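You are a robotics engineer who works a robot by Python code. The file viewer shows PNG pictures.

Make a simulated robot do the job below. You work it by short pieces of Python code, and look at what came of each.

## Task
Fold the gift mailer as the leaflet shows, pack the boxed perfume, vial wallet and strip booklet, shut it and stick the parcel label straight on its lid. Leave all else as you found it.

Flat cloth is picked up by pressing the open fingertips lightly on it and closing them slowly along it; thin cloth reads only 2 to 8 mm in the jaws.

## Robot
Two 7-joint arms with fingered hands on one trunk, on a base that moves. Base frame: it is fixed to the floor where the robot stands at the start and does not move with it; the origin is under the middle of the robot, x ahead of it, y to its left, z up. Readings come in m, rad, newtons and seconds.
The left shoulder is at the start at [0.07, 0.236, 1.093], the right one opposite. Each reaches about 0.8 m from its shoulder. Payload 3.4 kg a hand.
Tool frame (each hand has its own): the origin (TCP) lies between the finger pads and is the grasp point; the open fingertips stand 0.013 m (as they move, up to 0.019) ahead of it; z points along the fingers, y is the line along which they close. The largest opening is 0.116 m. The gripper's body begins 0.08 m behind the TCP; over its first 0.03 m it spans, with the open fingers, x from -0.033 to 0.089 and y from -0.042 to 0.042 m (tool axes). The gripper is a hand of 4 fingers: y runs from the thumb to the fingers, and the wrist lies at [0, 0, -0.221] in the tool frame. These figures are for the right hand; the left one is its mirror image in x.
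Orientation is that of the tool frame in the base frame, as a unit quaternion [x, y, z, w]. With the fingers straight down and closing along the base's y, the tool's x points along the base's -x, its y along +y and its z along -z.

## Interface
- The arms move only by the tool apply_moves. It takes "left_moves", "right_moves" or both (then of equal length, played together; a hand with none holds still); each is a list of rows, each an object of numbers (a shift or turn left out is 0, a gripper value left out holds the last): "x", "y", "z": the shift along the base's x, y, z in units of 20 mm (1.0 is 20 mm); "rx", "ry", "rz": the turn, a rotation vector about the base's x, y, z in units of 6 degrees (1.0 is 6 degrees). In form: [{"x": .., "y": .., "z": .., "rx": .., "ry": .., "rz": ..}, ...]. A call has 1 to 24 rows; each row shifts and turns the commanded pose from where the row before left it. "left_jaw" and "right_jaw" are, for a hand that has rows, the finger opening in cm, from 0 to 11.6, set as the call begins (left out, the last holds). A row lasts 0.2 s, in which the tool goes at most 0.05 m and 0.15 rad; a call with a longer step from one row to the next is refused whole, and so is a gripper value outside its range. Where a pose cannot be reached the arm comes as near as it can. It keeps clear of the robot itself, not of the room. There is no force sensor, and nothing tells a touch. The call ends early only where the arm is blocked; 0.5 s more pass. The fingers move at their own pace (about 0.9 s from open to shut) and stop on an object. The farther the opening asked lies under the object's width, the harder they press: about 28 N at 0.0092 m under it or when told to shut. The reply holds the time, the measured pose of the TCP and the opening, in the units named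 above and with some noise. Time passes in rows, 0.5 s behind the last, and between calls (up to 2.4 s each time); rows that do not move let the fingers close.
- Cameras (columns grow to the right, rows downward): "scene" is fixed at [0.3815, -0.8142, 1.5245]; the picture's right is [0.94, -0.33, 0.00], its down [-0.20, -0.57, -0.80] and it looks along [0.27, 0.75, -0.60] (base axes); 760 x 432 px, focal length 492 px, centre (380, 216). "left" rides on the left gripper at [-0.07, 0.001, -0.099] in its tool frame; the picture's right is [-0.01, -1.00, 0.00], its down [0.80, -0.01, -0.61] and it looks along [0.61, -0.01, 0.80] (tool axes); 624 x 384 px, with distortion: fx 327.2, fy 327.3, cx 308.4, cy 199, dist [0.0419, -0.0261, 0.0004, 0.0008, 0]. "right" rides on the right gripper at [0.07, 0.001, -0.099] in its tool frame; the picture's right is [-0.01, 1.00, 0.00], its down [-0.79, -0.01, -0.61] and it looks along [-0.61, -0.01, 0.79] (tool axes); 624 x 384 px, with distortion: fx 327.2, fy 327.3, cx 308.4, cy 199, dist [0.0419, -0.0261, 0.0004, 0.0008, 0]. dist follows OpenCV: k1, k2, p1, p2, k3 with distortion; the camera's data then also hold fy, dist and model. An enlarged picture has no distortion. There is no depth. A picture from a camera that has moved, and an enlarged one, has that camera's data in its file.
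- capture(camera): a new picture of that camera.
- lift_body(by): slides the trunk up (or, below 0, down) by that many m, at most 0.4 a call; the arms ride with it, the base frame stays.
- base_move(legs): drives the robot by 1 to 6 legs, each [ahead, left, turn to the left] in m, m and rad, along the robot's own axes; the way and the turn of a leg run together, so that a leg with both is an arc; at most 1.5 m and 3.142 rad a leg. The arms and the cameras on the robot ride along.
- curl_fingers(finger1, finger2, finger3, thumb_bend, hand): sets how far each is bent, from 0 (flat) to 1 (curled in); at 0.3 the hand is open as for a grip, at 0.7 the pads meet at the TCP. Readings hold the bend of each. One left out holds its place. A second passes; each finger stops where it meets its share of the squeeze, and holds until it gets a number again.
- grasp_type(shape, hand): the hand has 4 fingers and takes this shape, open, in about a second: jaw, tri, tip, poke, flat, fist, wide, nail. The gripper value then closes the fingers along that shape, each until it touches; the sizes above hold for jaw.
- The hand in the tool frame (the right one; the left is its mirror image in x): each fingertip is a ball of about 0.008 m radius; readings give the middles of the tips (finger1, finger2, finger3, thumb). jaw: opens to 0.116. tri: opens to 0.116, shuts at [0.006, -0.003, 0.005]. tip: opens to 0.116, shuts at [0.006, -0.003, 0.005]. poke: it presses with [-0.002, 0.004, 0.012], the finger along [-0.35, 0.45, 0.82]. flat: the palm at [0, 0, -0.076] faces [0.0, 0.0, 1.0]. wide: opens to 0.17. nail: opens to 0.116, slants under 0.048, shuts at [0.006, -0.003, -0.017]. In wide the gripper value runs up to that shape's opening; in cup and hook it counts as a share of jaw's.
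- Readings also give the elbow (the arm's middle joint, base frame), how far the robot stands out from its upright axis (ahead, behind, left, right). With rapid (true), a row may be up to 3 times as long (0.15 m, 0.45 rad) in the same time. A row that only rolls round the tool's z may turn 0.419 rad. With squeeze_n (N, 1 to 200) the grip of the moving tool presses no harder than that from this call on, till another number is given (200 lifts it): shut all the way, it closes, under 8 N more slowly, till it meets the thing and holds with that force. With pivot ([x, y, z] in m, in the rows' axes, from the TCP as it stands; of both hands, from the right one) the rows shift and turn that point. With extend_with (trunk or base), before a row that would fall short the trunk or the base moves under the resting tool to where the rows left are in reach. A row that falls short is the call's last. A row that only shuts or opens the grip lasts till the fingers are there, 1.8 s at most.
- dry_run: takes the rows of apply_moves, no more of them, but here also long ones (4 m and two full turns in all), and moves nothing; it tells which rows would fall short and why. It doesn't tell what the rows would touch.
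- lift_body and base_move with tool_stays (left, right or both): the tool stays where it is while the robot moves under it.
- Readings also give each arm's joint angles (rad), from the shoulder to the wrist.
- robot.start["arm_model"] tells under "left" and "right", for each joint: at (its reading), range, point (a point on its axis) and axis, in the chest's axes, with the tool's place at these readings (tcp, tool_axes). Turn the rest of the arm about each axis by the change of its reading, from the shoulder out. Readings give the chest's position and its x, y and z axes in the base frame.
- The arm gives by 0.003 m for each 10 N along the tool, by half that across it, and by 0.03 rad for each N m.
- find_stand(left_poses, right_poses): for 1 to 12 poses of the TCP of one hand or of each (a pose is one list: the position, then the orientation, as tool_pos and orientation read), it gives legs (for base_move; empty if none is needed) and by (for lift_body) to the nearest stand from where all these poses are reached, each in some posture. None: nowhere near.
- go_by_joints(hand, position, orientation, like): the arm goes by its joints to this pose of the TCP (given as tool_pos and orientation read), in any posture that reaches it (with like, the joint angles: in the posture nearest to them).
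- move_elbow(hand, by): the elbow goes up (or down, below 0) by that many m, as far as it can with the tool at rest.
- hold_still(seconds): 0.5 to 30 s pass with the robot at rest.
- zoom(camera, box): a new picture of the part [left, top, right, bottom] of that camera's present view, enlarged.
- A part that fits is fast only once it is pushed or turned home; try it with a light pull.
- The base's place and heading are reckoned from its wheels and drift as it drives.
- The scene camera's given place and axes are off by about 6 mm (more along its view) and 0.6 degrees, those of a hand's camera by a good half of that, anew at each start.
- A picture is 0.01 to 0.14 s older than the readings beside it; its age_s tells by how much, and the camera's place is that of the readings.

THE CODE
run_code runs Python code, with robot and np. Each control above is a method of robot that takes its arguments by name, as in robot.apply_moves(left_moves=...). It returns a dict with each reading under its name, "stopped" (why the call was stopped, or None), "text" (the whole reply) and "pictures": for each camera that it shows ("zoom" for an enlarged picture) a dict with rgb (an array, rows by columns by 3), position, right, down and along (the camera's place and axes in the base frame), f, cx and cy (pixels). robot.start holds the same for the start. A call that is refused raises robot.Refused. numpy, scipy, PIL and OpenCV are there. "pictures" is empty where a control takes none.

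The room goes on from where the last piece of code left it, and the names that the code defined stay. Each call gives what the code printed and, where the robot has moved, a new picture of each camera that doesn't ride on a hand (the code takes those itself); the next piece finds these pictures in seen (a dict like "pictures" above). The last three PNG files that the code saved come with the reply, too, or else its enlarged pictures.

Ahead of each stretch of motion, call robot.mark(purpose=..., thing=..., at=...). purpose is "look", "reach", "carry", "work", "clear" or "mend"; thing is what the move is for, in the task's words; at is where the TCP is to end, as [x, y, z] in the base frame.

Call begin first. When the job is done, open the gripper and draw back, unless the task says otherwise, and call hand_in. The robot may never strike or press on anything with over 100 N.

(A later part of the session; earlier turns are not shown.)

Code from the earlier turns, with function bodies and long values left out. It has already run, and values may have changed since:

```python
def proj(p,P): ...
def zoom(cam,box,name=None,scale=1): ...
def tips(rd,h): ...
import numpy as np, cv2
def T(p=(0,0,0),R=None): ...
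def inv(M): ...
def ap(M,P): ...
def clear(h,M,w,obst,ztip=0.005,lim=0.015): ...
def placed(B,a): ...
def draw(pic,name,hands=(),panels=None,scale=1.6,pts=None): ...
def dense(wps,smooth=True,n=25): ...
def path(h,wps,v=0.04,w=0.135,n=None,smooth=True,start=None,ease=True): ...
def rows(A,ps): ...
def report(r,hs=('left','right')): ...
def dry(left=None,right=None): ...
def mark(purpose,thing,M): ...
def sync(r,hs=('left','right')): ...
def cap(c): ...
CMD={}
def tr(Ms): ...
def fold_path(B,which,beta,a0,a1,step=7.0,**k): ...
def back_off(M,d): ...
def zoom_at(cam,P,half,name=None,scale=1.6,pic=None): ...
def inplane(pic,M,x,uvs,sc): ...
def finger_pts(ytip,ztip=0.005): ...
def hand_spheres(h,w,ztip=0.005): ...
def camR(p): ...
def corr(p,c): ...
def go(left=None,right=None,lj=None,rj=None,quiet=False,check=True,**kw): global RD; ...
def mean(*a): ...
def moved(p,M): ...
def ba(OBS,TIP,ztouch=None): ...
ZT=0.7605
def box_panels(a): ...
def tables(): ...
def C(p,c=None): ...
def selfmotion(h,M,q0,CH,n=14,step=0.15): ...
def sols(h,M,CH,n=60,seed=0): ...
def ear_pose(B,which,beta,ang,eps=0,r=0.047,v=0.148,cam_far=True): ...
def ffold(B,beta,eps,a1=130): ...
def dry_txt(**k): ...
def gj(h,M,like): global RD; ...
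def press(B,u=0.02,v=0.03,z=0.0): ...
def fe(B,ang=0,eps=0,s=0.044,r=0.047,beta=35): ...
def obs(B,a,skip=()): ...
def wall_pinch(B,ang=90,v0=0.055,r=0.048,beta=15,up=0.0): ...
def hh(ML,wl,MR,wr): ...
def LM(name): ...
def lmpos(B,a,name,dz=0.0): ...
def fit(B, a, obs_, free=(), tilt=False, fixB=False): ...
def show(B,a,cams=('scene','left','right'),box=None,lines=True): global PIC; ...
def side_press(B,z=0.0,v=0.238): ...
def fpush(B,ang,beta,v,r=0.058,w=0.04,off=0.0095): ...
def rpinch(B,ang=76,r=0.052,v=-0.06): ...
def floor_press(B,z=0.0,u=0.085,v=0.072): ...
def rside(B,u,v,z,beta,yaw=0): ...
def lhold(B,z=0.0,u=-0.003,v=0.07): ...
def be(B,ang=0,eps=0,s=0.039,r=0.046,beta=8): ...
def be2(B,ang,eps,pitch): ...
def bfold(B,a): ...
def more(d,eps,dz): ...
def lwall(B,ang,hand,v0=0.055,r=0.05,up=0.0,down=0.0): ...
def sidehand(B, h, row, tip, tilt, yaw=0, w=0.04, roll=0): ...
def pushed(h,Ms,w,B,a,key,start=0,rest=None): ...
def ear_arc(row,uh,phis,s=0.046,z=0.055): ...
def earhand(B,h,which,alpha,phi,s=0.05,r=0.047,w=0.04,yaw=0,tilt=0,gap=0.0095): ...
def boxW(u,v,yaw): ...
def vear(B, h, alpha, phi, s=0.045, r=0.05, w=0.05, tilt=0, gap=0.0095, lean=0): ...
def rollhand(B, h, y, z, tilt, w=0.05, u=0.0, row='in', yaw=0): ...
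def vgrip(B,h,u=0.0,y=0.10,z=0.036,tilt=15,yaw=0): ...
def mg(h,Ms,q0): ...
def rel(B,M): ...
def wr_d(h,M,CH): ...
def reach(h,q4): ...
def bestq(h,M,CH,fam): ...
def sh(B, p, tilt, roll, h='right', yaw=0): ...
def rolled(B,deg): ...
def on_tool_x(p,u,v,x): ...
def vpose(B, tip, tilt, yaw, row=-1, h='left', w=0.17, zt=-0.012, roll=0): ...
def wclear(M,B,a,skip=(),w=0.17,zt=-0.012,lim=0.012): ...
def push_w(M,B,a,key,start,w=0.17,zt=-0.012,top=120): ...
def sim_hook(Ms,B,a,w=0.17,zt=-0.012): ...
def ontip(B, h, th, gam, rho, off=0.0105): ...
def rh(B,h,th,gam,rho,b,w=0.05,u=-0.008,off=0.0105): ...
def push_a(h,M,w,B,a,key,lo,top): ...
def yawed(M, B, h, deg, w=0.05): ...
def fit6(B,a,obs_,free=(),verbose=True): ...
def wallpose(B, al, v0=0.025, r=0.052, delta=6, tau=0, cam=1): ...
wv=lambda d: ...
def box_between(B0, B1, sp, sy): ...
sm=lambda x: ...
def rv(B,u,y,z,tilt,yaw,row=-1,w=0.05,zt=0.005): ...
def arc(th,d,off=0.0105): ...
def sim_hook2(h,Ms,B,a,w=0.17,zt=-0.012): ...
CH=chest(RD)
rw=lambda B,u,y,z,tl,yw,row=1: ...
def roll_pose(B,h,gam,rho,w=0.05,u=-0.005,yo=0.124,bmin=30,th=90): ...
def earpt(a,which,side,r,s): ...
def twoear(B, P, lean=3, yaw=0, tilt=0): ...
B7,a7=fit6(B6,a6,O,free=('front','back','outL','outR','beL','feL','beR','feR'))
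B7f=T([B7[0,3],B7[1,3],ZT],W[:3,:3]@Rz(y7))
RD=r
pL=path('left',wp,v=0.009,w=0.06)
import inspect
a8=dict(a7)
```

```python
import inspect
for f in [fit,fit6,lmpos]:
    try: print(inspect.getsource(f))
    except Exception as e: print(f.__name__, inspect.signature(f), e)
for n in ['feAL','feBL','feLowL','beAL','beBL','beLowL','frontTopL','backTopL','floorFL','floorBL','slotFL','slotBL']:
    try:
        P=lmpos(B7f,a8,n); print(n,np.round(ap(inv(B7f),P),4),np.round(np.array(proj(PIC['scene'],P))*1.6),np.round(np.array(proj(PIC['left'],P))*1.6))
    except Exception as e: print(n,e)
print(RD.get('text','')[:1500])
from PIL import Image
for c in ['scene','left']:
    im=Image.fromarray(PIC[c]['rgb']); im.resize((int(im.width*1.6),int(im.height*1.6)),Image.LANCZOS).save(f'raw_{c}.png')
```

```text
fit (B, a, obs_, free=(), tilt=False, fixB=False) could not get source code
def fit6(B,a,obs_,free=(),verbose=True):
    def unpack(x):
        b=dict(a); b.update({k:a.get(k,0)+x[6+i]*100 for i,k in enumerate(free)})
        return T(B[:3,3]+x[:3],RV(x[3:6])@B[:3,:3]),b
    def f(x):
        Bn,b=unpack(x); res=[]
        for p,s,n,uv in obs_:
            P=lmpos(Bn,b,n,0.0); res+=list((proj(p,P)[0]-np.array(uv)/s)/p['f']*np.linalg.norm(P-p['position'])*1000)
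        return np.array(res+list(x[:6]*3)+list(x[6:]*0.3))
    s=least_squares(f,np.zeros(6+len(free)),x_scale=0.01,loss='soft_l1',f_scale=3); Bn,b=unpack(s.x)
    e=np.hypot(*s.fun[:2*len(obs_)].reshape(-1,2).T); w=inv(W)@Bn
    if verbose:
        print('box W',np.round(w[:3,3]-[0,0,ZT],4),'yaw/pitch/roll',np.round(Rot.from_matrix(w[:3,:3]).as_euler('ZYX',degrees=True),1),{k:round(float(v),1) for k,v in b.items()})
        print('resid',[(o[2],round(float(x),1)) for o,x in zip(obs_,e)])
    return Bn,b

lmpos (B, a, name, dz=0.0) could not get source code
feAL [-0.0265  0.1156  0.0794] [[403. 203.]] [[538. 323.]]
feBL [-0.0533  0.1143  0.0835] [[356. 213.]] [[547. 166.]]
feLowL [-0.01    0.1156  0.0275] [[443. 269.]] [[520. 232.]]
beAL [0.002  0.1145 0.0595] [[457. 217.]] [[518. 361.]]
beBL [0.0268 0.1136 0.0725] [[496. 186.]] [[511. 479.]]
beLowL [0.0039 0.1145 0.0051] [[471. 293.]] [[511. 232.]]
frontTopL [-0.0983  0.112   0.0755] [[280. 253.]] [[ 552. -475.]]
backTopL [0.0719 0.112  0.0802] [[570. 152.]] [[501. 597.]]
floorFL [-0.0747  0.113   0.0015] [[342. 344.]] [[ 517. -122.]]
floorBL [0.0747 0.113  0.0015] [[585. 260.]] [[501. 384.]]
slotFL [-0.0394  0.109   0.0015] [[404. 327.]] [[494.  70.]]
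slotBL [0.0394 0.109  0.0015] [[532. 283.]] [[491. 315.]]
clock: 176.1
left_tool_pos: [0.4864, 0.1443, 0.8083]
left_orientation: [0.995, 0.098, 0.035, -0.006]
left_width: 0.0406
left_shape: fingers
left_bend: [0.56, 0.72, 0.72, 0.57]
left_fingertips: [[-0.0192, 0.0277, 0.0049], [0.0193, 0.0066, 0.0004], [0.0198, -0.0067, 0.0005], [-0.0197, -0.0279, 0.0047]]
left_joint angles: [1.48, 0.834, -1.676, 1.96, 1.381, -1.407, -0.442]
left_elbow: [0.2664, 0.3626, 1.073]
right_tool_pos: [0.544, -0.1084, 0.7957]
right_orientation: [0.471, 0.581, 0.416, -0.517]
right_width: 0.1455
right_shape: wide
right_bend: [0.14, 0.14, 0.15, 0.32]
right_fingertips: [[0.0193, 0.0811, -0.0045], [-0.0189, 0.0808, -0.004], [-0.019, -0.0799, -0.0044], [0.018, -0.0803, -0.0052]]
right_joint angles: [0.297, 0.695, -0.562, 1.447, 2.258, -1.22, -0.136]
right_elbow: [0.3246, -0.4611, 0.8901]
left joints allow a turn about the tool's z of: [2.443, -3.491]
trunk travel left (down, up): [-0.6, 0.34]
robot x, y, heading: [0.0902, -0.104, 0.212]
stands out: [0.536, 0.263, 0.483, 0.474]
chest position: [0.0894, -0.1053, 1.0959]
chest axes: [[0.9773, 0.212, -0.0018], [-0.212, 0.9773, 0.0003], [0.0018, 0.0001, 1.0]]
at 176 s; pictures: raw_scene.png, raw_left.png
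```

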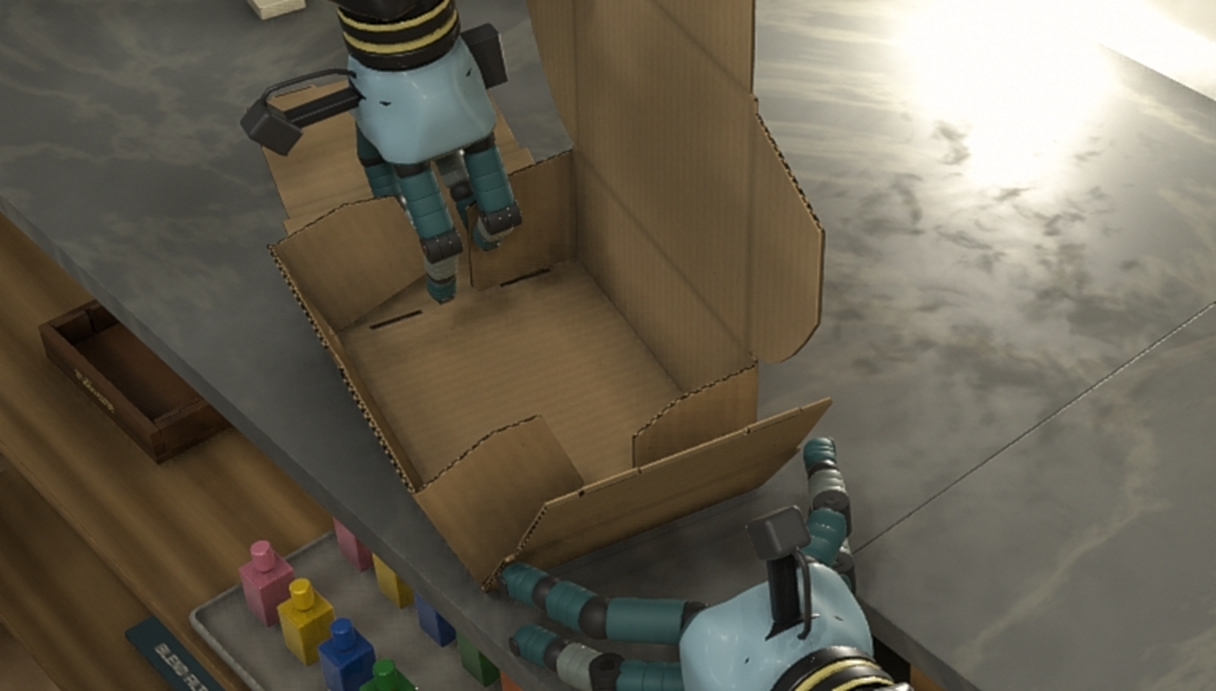

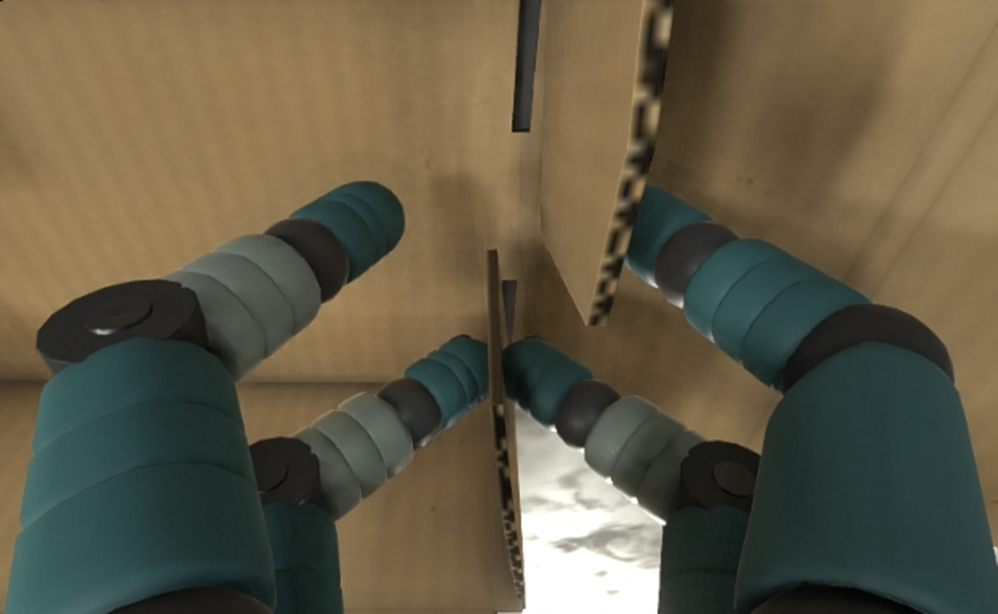

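```python
S,L,R_=PIC['scene'],PIC['left'],PIC['right']
ob=[(S,1.6,'frontTopL',(270,246)),(S,1.6,'frontTopR',(414,491)),(S,1.6,'backTopL',(571,150)),(S,1.6,'backTopR',(755,366)),
    (S,1.6,'slotFL',(396,319)),(S,1.6,'slotBL',(525,277)),(S,1.6,'floorFR',(486,588)),(S,1.6,'feAR',(540,416)),(S,1.6,'beAR',(634,436)),
    (S,1.6,'beLowL',(471,288)),(S,1.6,'feAL',(394,196)),(S,1.6,'inFR',(546,504)),(S,1.6,'inBR',(830,400)),
    (L,1.6,'feAL',(598,324)),(L,1.6,'feLowL',(543,232)),(L,1.6,'beLowL',(493,251)),(L,1.6,'slotFL',(526,45))]
ob=ob[:-1]
B8,a8=fit6(B7f,a8,ob,free=('front','back','feL','beL','feR','beR','outR'))
show(B8,a8,('scene','left','right'),box=[245,160,405,320])
print(np.round(ap(inv(B8),tips(RD,'left')),4))
print(np.round(ap(inv(B8),tips(RD,'right')),4))
```

```text
box W [-0.1241  0.0349  0.0023] yaw/pitch/roll [-11.5   0.2  -0.8] {'front': 71.5, 'back': 87.1, 'lid': 0.0, 'beR': 85.9, 'inR': 3.6, 'feR': 103.9, 'feL': 87.7, 'beL': 97.4, 'outL': 25.6, 'inL': 0.0, 'outR': 52.6}
resid [('frontTopL', 1.2), ('frontTopR', 1.1), ('backTopL', 4.1), ('backTopR', 2.0), ('slotFL', 0.6), ('slotBL', 0.6), ('floorFR', 1.5), ('feAR', 0.0), ('beAR', 1.9), ('beLowL', 0.6), ('feAL', 0.4), ('inFR', 0.3), ('inBR', 1.3), ('feAL', 1.2), ('feLowL', 1.0), ('beLowL', 2.4)]
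[[-0.0213  0.0747  0.04  ]
 [ 0.0162  0.0966  0.0478]
 [ 0.0164  0.1099  0.048 ]
 [-0.0231  0.1303  0.0412]]
[[ 0.0912 -0.1552  0.0506]
 [ 0.091  -0.1588  0.0125]
 [-0.0695 -0.1653  0.0123]
 [-0.0701 -0.1622  0.0492]]
at 176 s; pictures: v_scene.png, v_left.png, v_right.png
```

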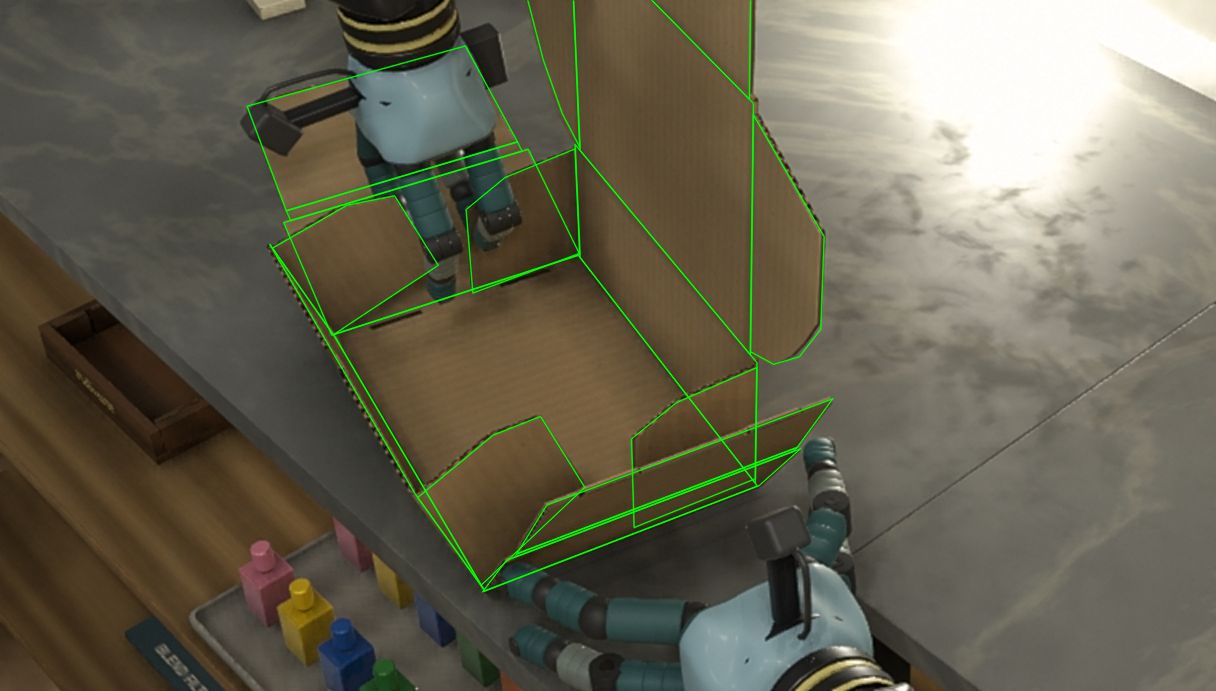

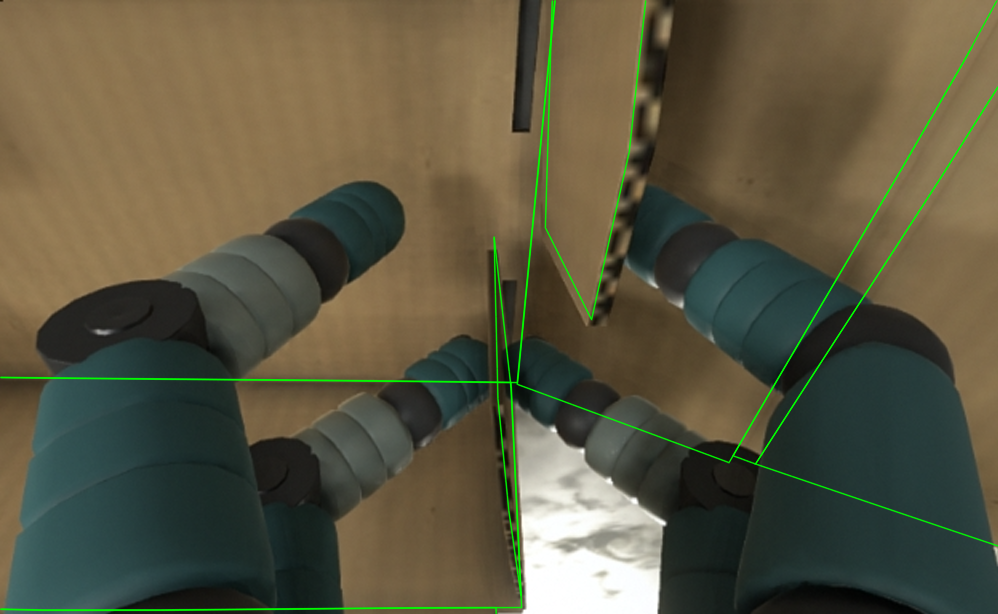

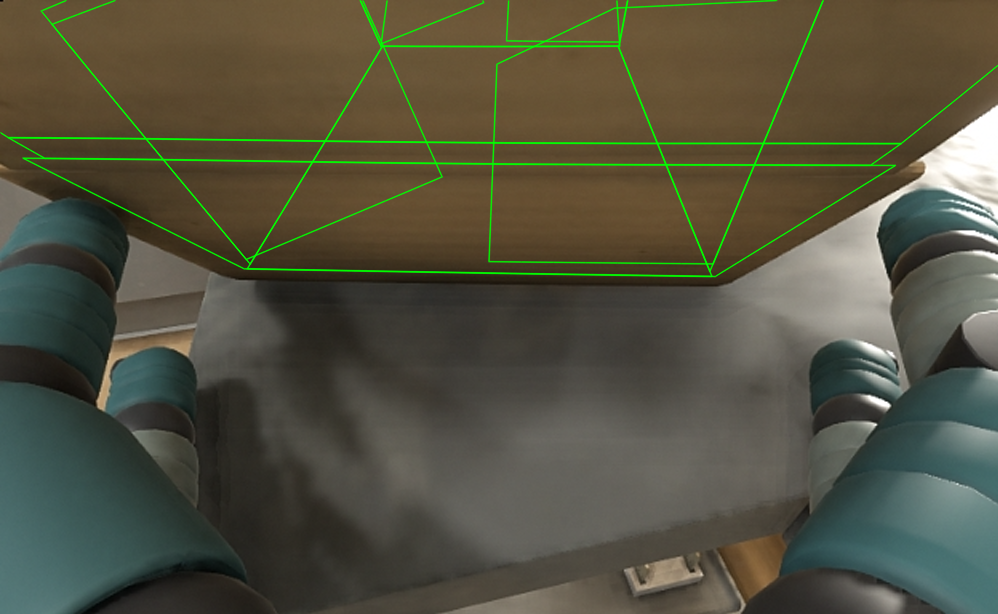

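```python
mark('work','gift mailer: pinch the left front ear',CMD['left'])
RD=robot.curl_fingers(finger1=0.82,thumb_bend=0.82,hand='left')
print(RD['left_bend'],RD['left_fingertips'],RD['stopped'])
show(B8,a8,('scene','left'),box=[245,160,405,320])
print(np.round(ap(inv(B8),tips(RD,'left')),4))
```

```text
[0.68, 0.71, 0.71, 0.68] [[-0.0193, 0.0122, 0.0018], [0.0193, 0.0066, 0.0004], [0.0193, -0.0081, 0.0007], [-0.0196, -0.006, 0.0007]] None
[[-0.0221  0.0903  0.043 ]
 [ 0.0161  0.0967  0.0473]
 [ 0.0158  0.1114  0.0472]
 [-0.0229  0.1085  0.0444]]
at 177 s; pictures: scene, v_scene.png, v_left.png
```

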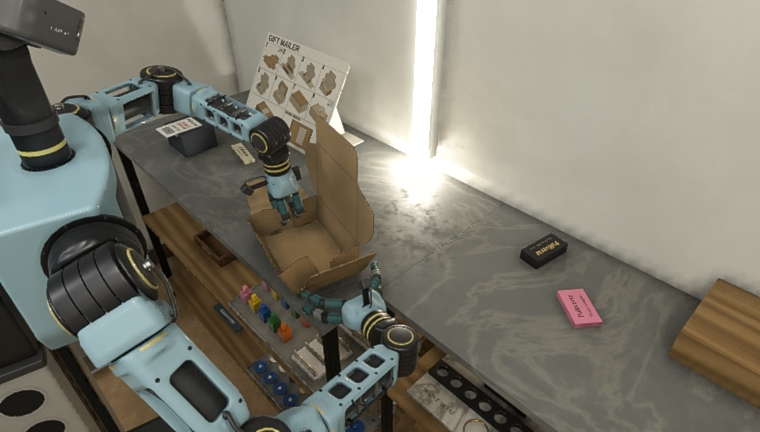

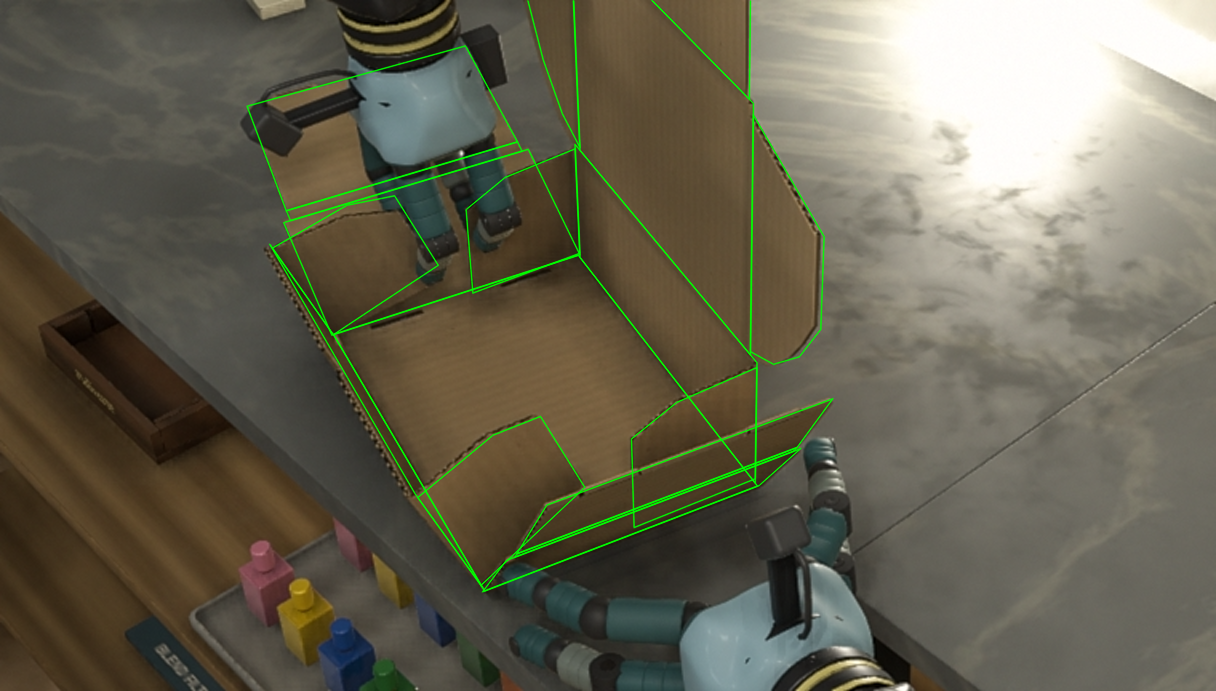

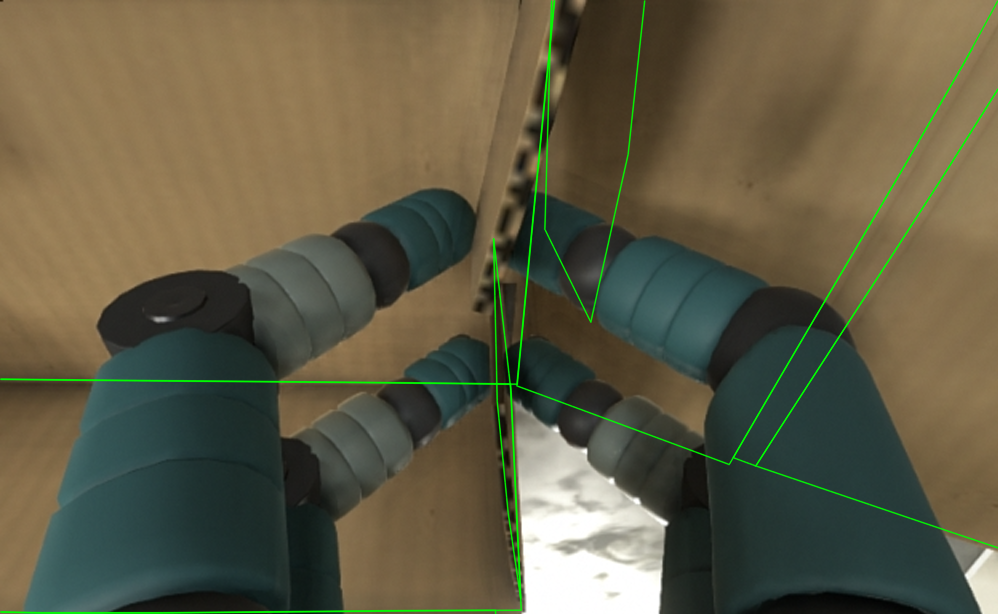

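```python
M0=CMD['left'].copy()
M1=T(B8[:3,:3]@np.array([-0.002,0.002,0])+[0,0,-0.021])@M0
mark('work','gift mailer: stand the front wall by its left ear',M1)
go(left=path('left',[M1],n=7))
a9=dict(a8); a9.update(front=90,back=91,feL=99)
show(B8,a9,('scene','left'),box=[245,160,405,320])
print(RD['left_bend'],RD['left_fingertips'])
print(np.round(ap(inv(B8),tips(RD,'left')),4))
```

```text
left pos [0.4862 0.1469 0.7897] err mm [ 2.2 -1.1  3.4] deg [ 0.1 -0.1 -0.1] w 0.0023 q [ 1.48  0.83 -1.73  1.95  1.36 -1.35 -0.44]
t 179.2 stopped None chest z 1.0946
[0.68, 0.71, 0.71, 0.68] [[-0.0193, 0.0122, 0.0018], [0.0193, 0.0066, 0.0004], [0.0193, -0.0081, 0.0007], [-0.0193, -0.0049, 0.0002]]
[[-0.0217  0.093   0.0249]
 [ 0.0165  0.0994  0.0293]
 [ 0.0162  0.1141  0.0292]
 [-0.0222  0.1101  0.0267]]
at 179 s; pictures: scene, v_scene.png, v_left.png
```

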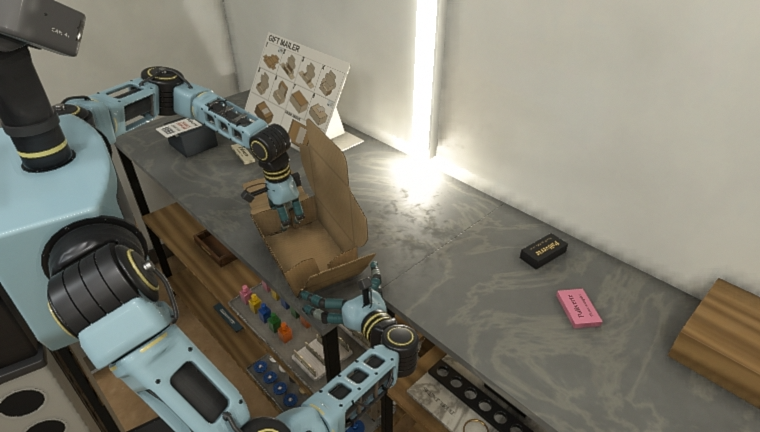

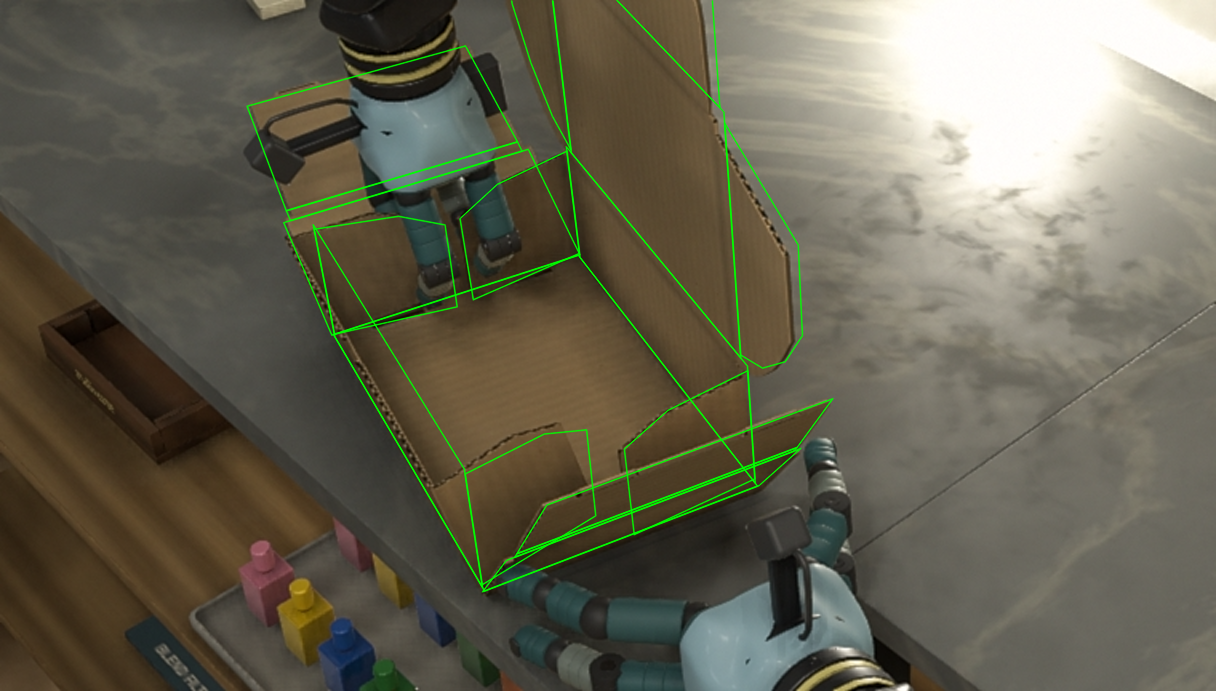

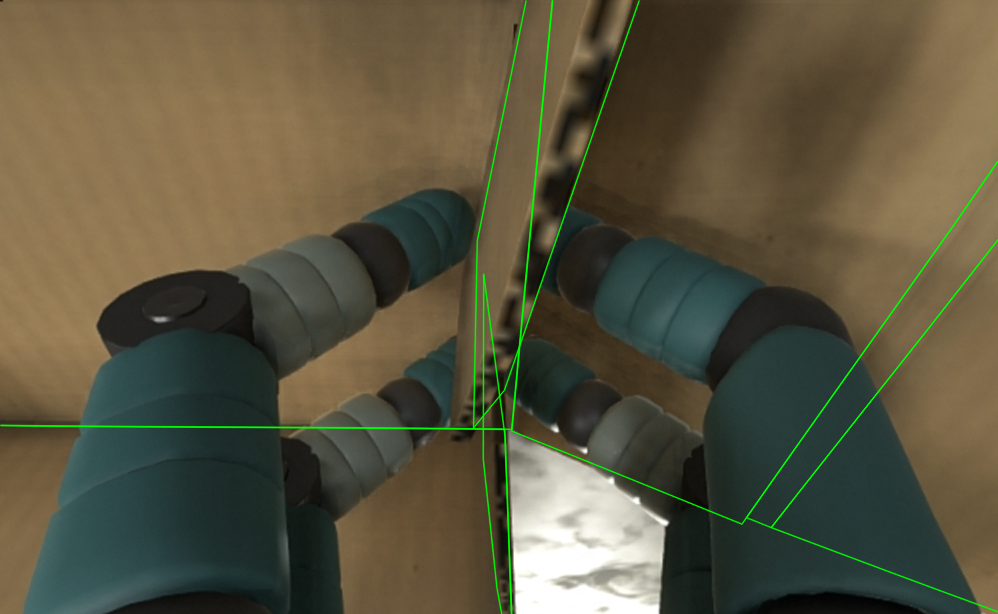

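```python
def raw(cams=('scene',),s=1.6):
    for c in cams:
        im=Image.fromarray(PIC[c]['rgb']); im.resize((int(im.width*s),int(im.height*s)),Image.LANCZOS).save(f'raw_{c}.png')
S,L=PIC['scene'],PIC['left']
ob=[(S,1.6,'frontTopL',(288,237)),(S,1.6,'frontTopR',(433,486)),(S,1.6,'floorFR',(486,588)),(S,1.6,'feAR',(559,424)),(S,1.6,'beAR',(619,451)),
    (S,1.6,'inFR',(544,505)),(S,1.6,'inBR',(829,401)),(S,1.6,'backTopL',(565,150)),(S,1.6,'backTopR',(745,371)),(L,1.6,'feAL',(461,439)),(L,1.6,'floorBL',(512,430))]
B9,a9=fit(B8,a9,ob,free=('front','back','feL','feR','beR','outR'))
draw(S,'v_scene.png',panels=placed(B9,a9),scale=1.6) if False else None
show(B9,a9,('scene','left'),box=[245,160,405,320]); raw()
print(np.round(ap(inv(B9),tips(RD,'left')),4))
```

```text
box W [-0.1247  0.0338  0.7628] yaw -11.6 tilt [ 0. -0.] {'front': 78.0, 'back': 91.7, 'lid': 0.0, 'beR': 86.9, 'inR': 3.6, 'feR': 101.3, 'feL': 98.5, 'beL': 97.4, 'outL': 25.6, 'inL': 0.0, 'outR': 52.5}
resid mm {'frontTopL': 1.2, 'frontTopR': 1.0, 'floorFR': 1.9, 'feAR': 0.7, 'beAR': 0.8, 'inFR': 0.3, 'inBR': 1.3, 'backTopL': 1.2, 'backTopR': 1.3, 'feAL': 0.5, 'floorBL': 3.2}
[[-0.0216  0.0942  0.0249]
 [ 0.0166  0.1006  0.0293]
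 [ 0.0163  0.1153  0.0292]
 [-0.0221  0.1113  0.0267]]
at 179 s; pictures: v_scene.png, v_left.png, raw_scene.png
```

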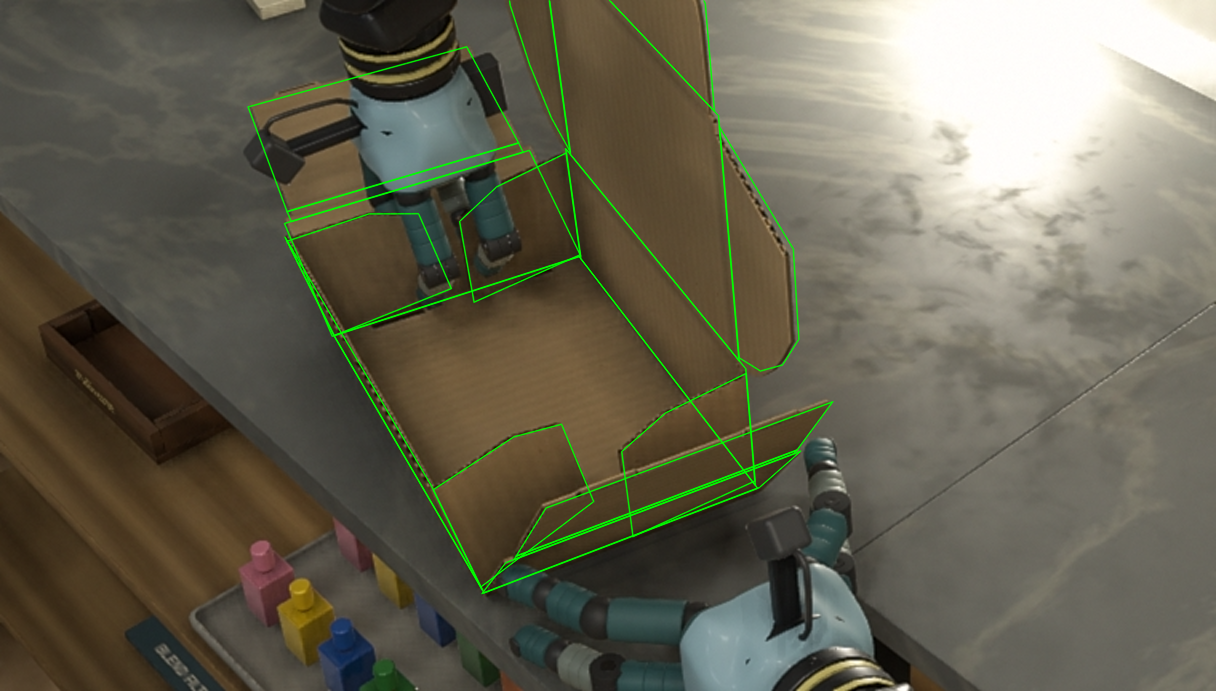

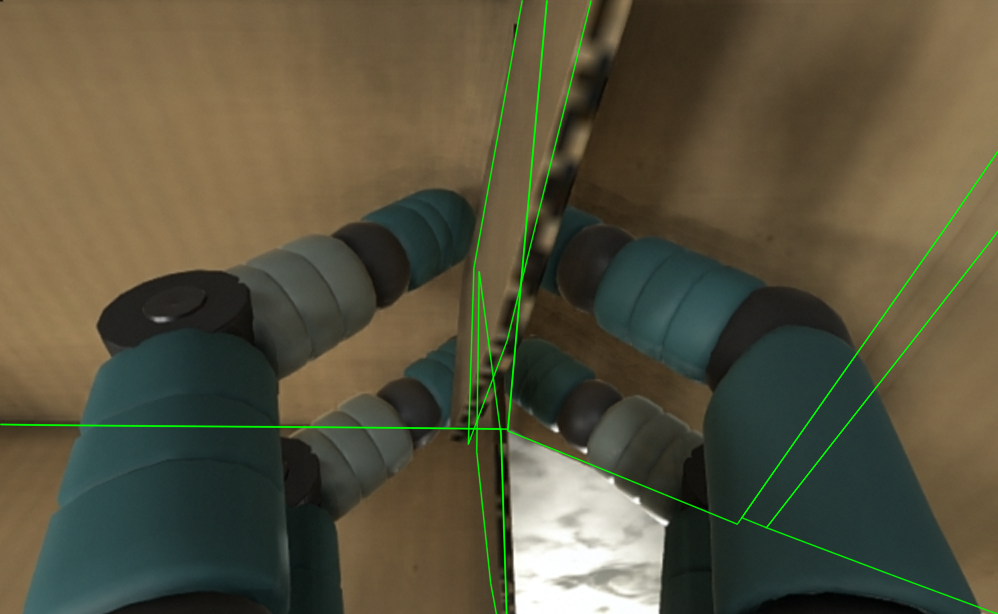

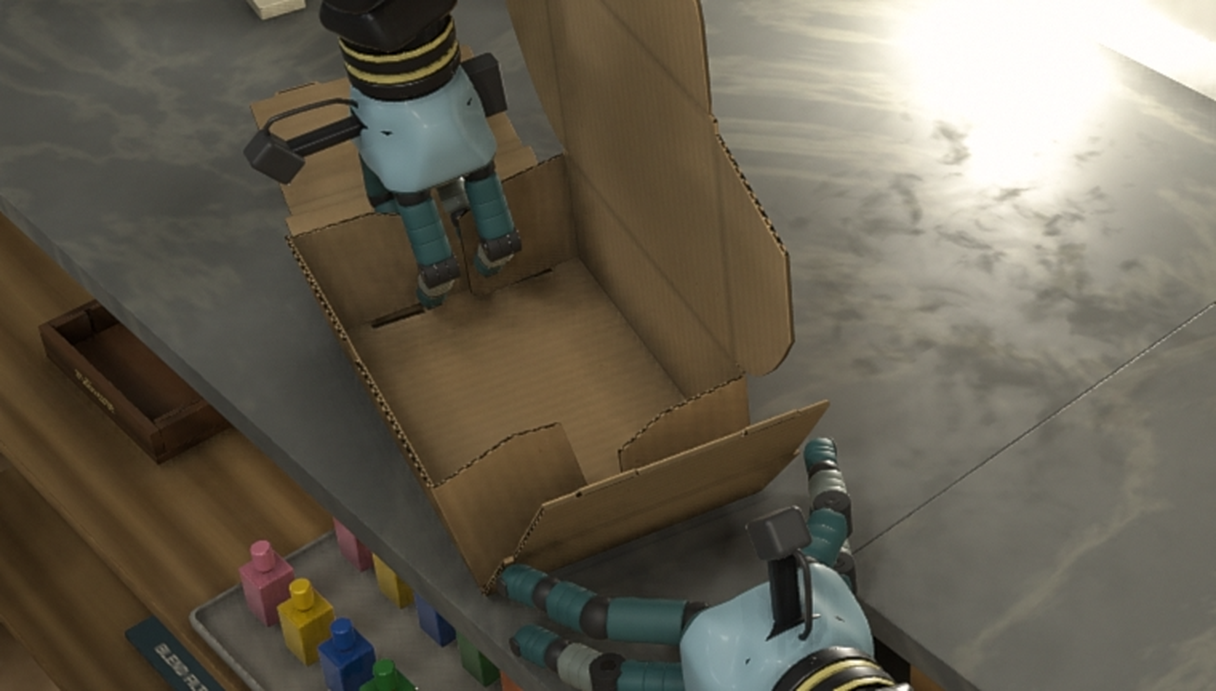

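```python
B9=T(B9[:3,3]-[0,0,B9[2,3]-ZT],B9[:3,:3])
h='right'
Mr0=rh(B9,h,47,3.6,0.058,30,w=0.05,u=-0.008)
Mc=CMD[h]
Mw=T(B9[:3,:3]@np.array([0,-0.075,0.025]))@Mc
pR=path(h,[Mw,Mr0],v=0.05,w=0.2)
print(len(pR))
ob_=obs(B9,a9); 
for i,M in enumerate(pR):
    w_=max(0.05,0.145-0.025*(i+1))
    print(np.round(ap(inv(B9),M[:3,3]),3),[clear(h,M,ww,{**ob_,**tables()}) for ww in (w_,0.145,0.05)],round(wr_d(h,M,CH),3))
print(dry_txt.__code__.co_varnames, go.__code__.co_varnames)
```

```text
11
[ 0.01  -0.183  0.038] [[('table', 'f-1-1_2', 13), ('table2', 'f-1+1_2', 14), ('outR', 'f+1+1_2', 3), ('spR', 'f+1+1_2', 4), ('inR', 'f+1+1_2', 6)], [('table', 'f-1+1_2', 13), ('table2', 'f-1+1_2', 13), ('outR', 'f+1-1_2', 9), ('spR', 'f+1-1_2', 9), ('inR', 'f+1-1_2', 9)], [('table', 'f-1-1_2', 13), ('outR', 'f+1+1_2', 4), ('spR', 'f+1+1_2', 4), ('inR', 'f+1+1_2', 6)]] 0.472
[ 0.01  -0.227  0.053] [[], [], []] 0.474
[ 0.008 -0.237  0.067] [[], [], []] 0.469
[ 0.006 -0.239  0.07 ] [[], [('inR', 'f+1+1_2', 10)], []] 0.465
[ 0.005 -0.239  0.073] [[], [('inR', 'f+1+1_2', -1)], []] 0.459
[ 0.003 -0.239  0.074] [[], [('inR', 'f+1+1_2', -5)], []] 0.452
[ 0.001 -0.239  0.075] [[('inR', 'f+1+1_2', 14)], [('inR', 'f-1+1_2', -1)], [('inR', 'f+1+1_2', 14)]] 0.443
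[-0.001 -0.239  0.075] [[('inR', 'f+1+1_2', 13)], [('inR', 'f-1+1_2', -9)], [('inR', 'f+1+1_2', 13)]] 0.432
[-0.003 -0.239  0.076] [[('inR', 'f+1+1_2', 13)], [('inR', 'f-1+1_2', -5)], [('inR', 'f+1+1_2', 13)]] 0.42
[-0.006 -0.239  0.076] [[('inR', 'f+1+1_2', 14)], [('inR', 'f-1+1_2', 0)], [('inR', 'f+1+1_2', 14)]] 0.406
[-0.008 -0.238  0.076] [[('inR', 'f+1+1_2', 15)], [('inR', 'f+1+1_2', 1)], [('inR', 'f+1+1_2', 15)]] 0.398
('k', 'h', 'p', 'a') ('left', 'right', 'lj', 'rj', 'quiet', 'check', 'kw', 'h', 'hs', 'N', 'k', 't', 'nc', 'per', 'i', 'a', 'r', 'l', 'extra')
at 179 s; pictures: none, as the robot has not moved
```

```python
mark('reach','gift mailer: right side wall',Mr0)
p1=path('right',[Mw],n=3)
go(left=[CMD['left']]*3,right=p1,squeeze_n=28)
mark('work','gift mailer: stand the front wall by its left ear',CMD['left'])
RD=robot.curl_fingers(finger1=0.85,thumb_bend=0.85,hand='left')
print(RD['left_bend'],RD['left_fingertips'],RD['stopped'])
M1=T(B9[:3,:3]@np.array([0.001,0,0])+[0,0,-0.0115])@CMD['left']
pl=path('left',[M1],n=5)
pr=path('right',[Mr0],v=0.05,w=0.2)
print(len(pr))
pl=pl+[M1]*(len(pr)-len(pl))
go(left=pl,right=pr,rj=0.05,rapid=True)
a10=dict(a9); a10.update(front=89,back=92)
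show(B9,a10,('scene','left','right'),box=[245,160,405,320])
print(RD['left_bend'],RD['left_fingertips'])
print(np.round(ap(inv(B9),tips(RD,'left')),4))
```

```text
left pos [0.4859 0.147  0.7896] err mm [ 1.9 -1.   3.3] deg [ 0.1 -0.   0. ] w 0.0023 q [ 1.48  0.84 -1.73  1.95  1.36 -1.36 -0.44]
right pos [ 0.5587 -0.1811  0.818 ] err mm [ 3.1  2.1 -0.2] deg [ 0.1  0.2 -0.1] w 0.1426 q [ 0.28  0.84 -0.48  1.43  2.37 -1.35 -0.15]
t 180.5 stopped None chest z 1.0926
[0.68, 0.71, 0.71, 0.76] [[-0.0196, 0.0118, 0.0025], [0.0193, 0.0066, 0.0004], [0.0193, -0.0081, 0.0007], [-0.0182, -0.002, 0.0012]] None
9
left pos [0.485  0.1462 0.7788] err mm [ 0. -2.  4.] deg [ 0.2  0.2 -0.3] w 0.0002 q [ 1.46  0.83 -1.74  1.94  1.34 -1.34 -0.45]
right pos [ 0.5412 -0.1921  0.8412] err mm [1.5 1.2 1.4] deg [ 0.  -0.   0.1] w 0.0509 q [ 0.17  0.99 -0.28  1.84  1.97 -1.26 -1.26]
t 183.9 stopped None chest z 1.0922
[0.68, 0.71, 0.71, 0.76] [[-0.0196, 0.0118, 0.0025], [0.0193, 0.0083, 0.0], [0.0187, -0.0072, -0.0001], [-0.0178, -0.0022, 0.0018]]
[[-0.0232  0.0943  0.0156]
 [ 0.0154  0.0985  0.0209]
 [ 0.0144  0.114   0.0213]
 [-0.0217  0.1083  0.0167]]
at 184 s; pictures: scene, v_scene.png, v_left.png, v_right.png
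```

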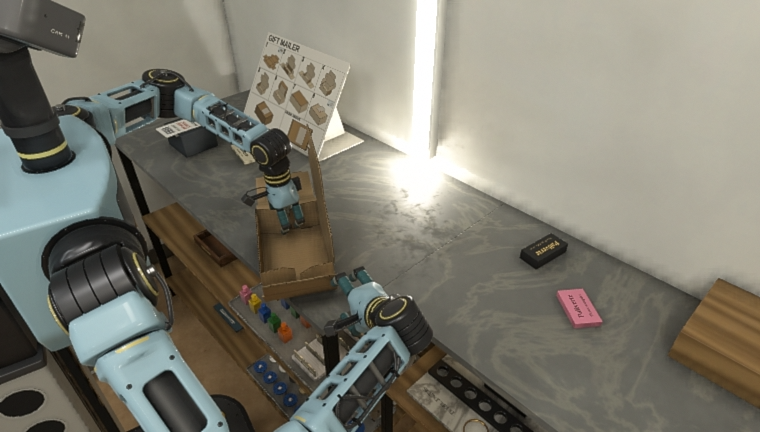

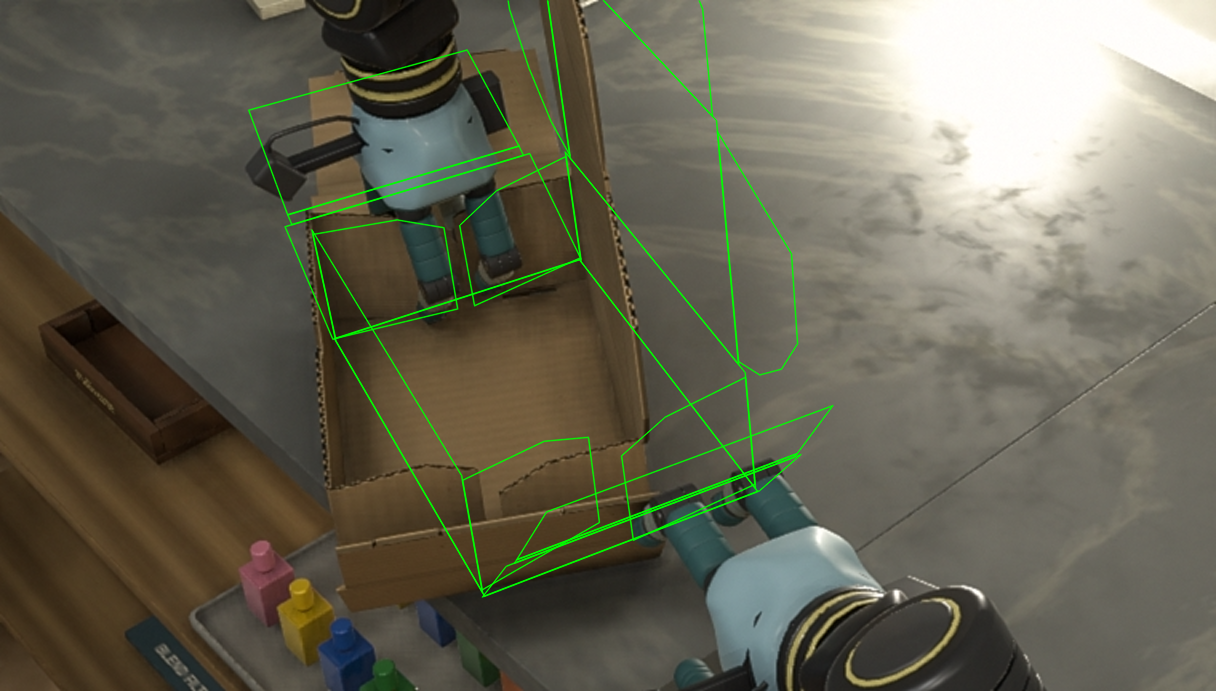

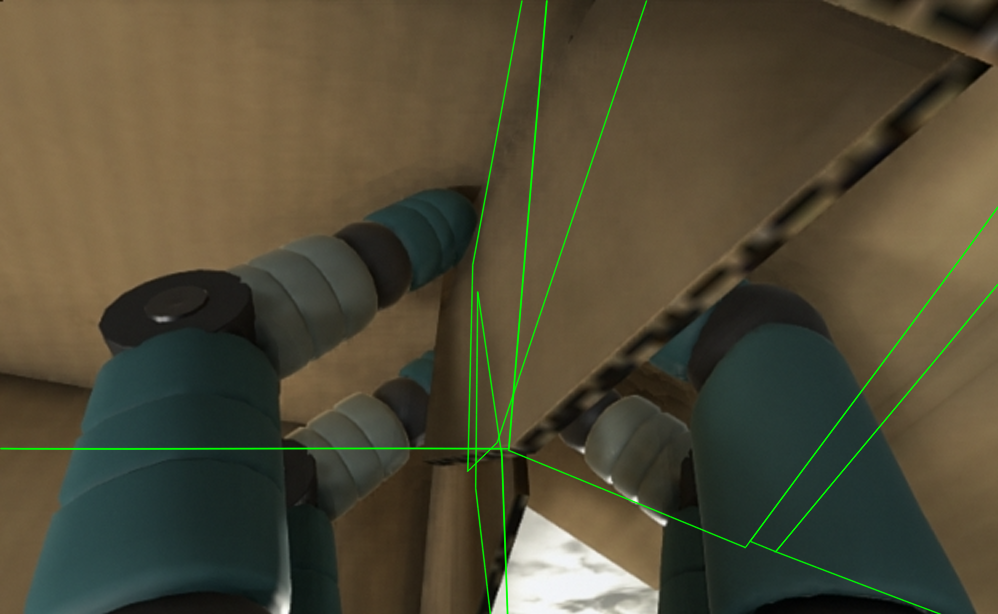

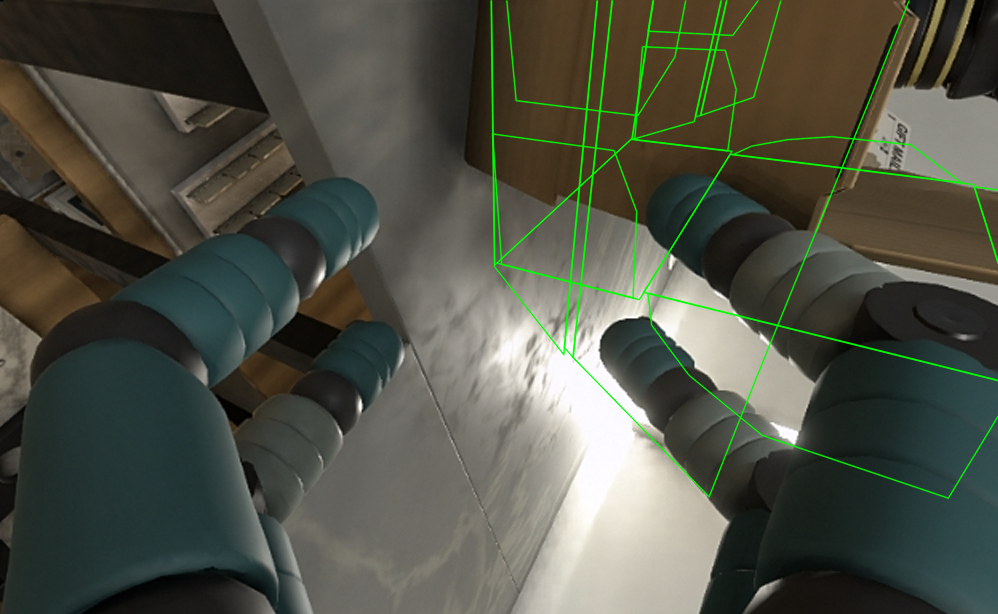

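```python
PIC['scene']=zoom('scene',[225,165,385,325]) if False else PIC['scene']
raw(('scene','right'))
z_=zoom('scene',[240,190,350,305]); print(type(z_), z_['rgb'].shape)
Image.fromarray(z_['rgb']).resize((int(z_['rgb'].shape[1]*1.6),int(z_['rgb'].shape[0]*1.6)),Image.LANCZOS).save('zz.png')
```

```text
<class 'dict'> (432, 760, 3)
at 184 s; pictures: raw_scene.png, raw_right.png, zz.png
```

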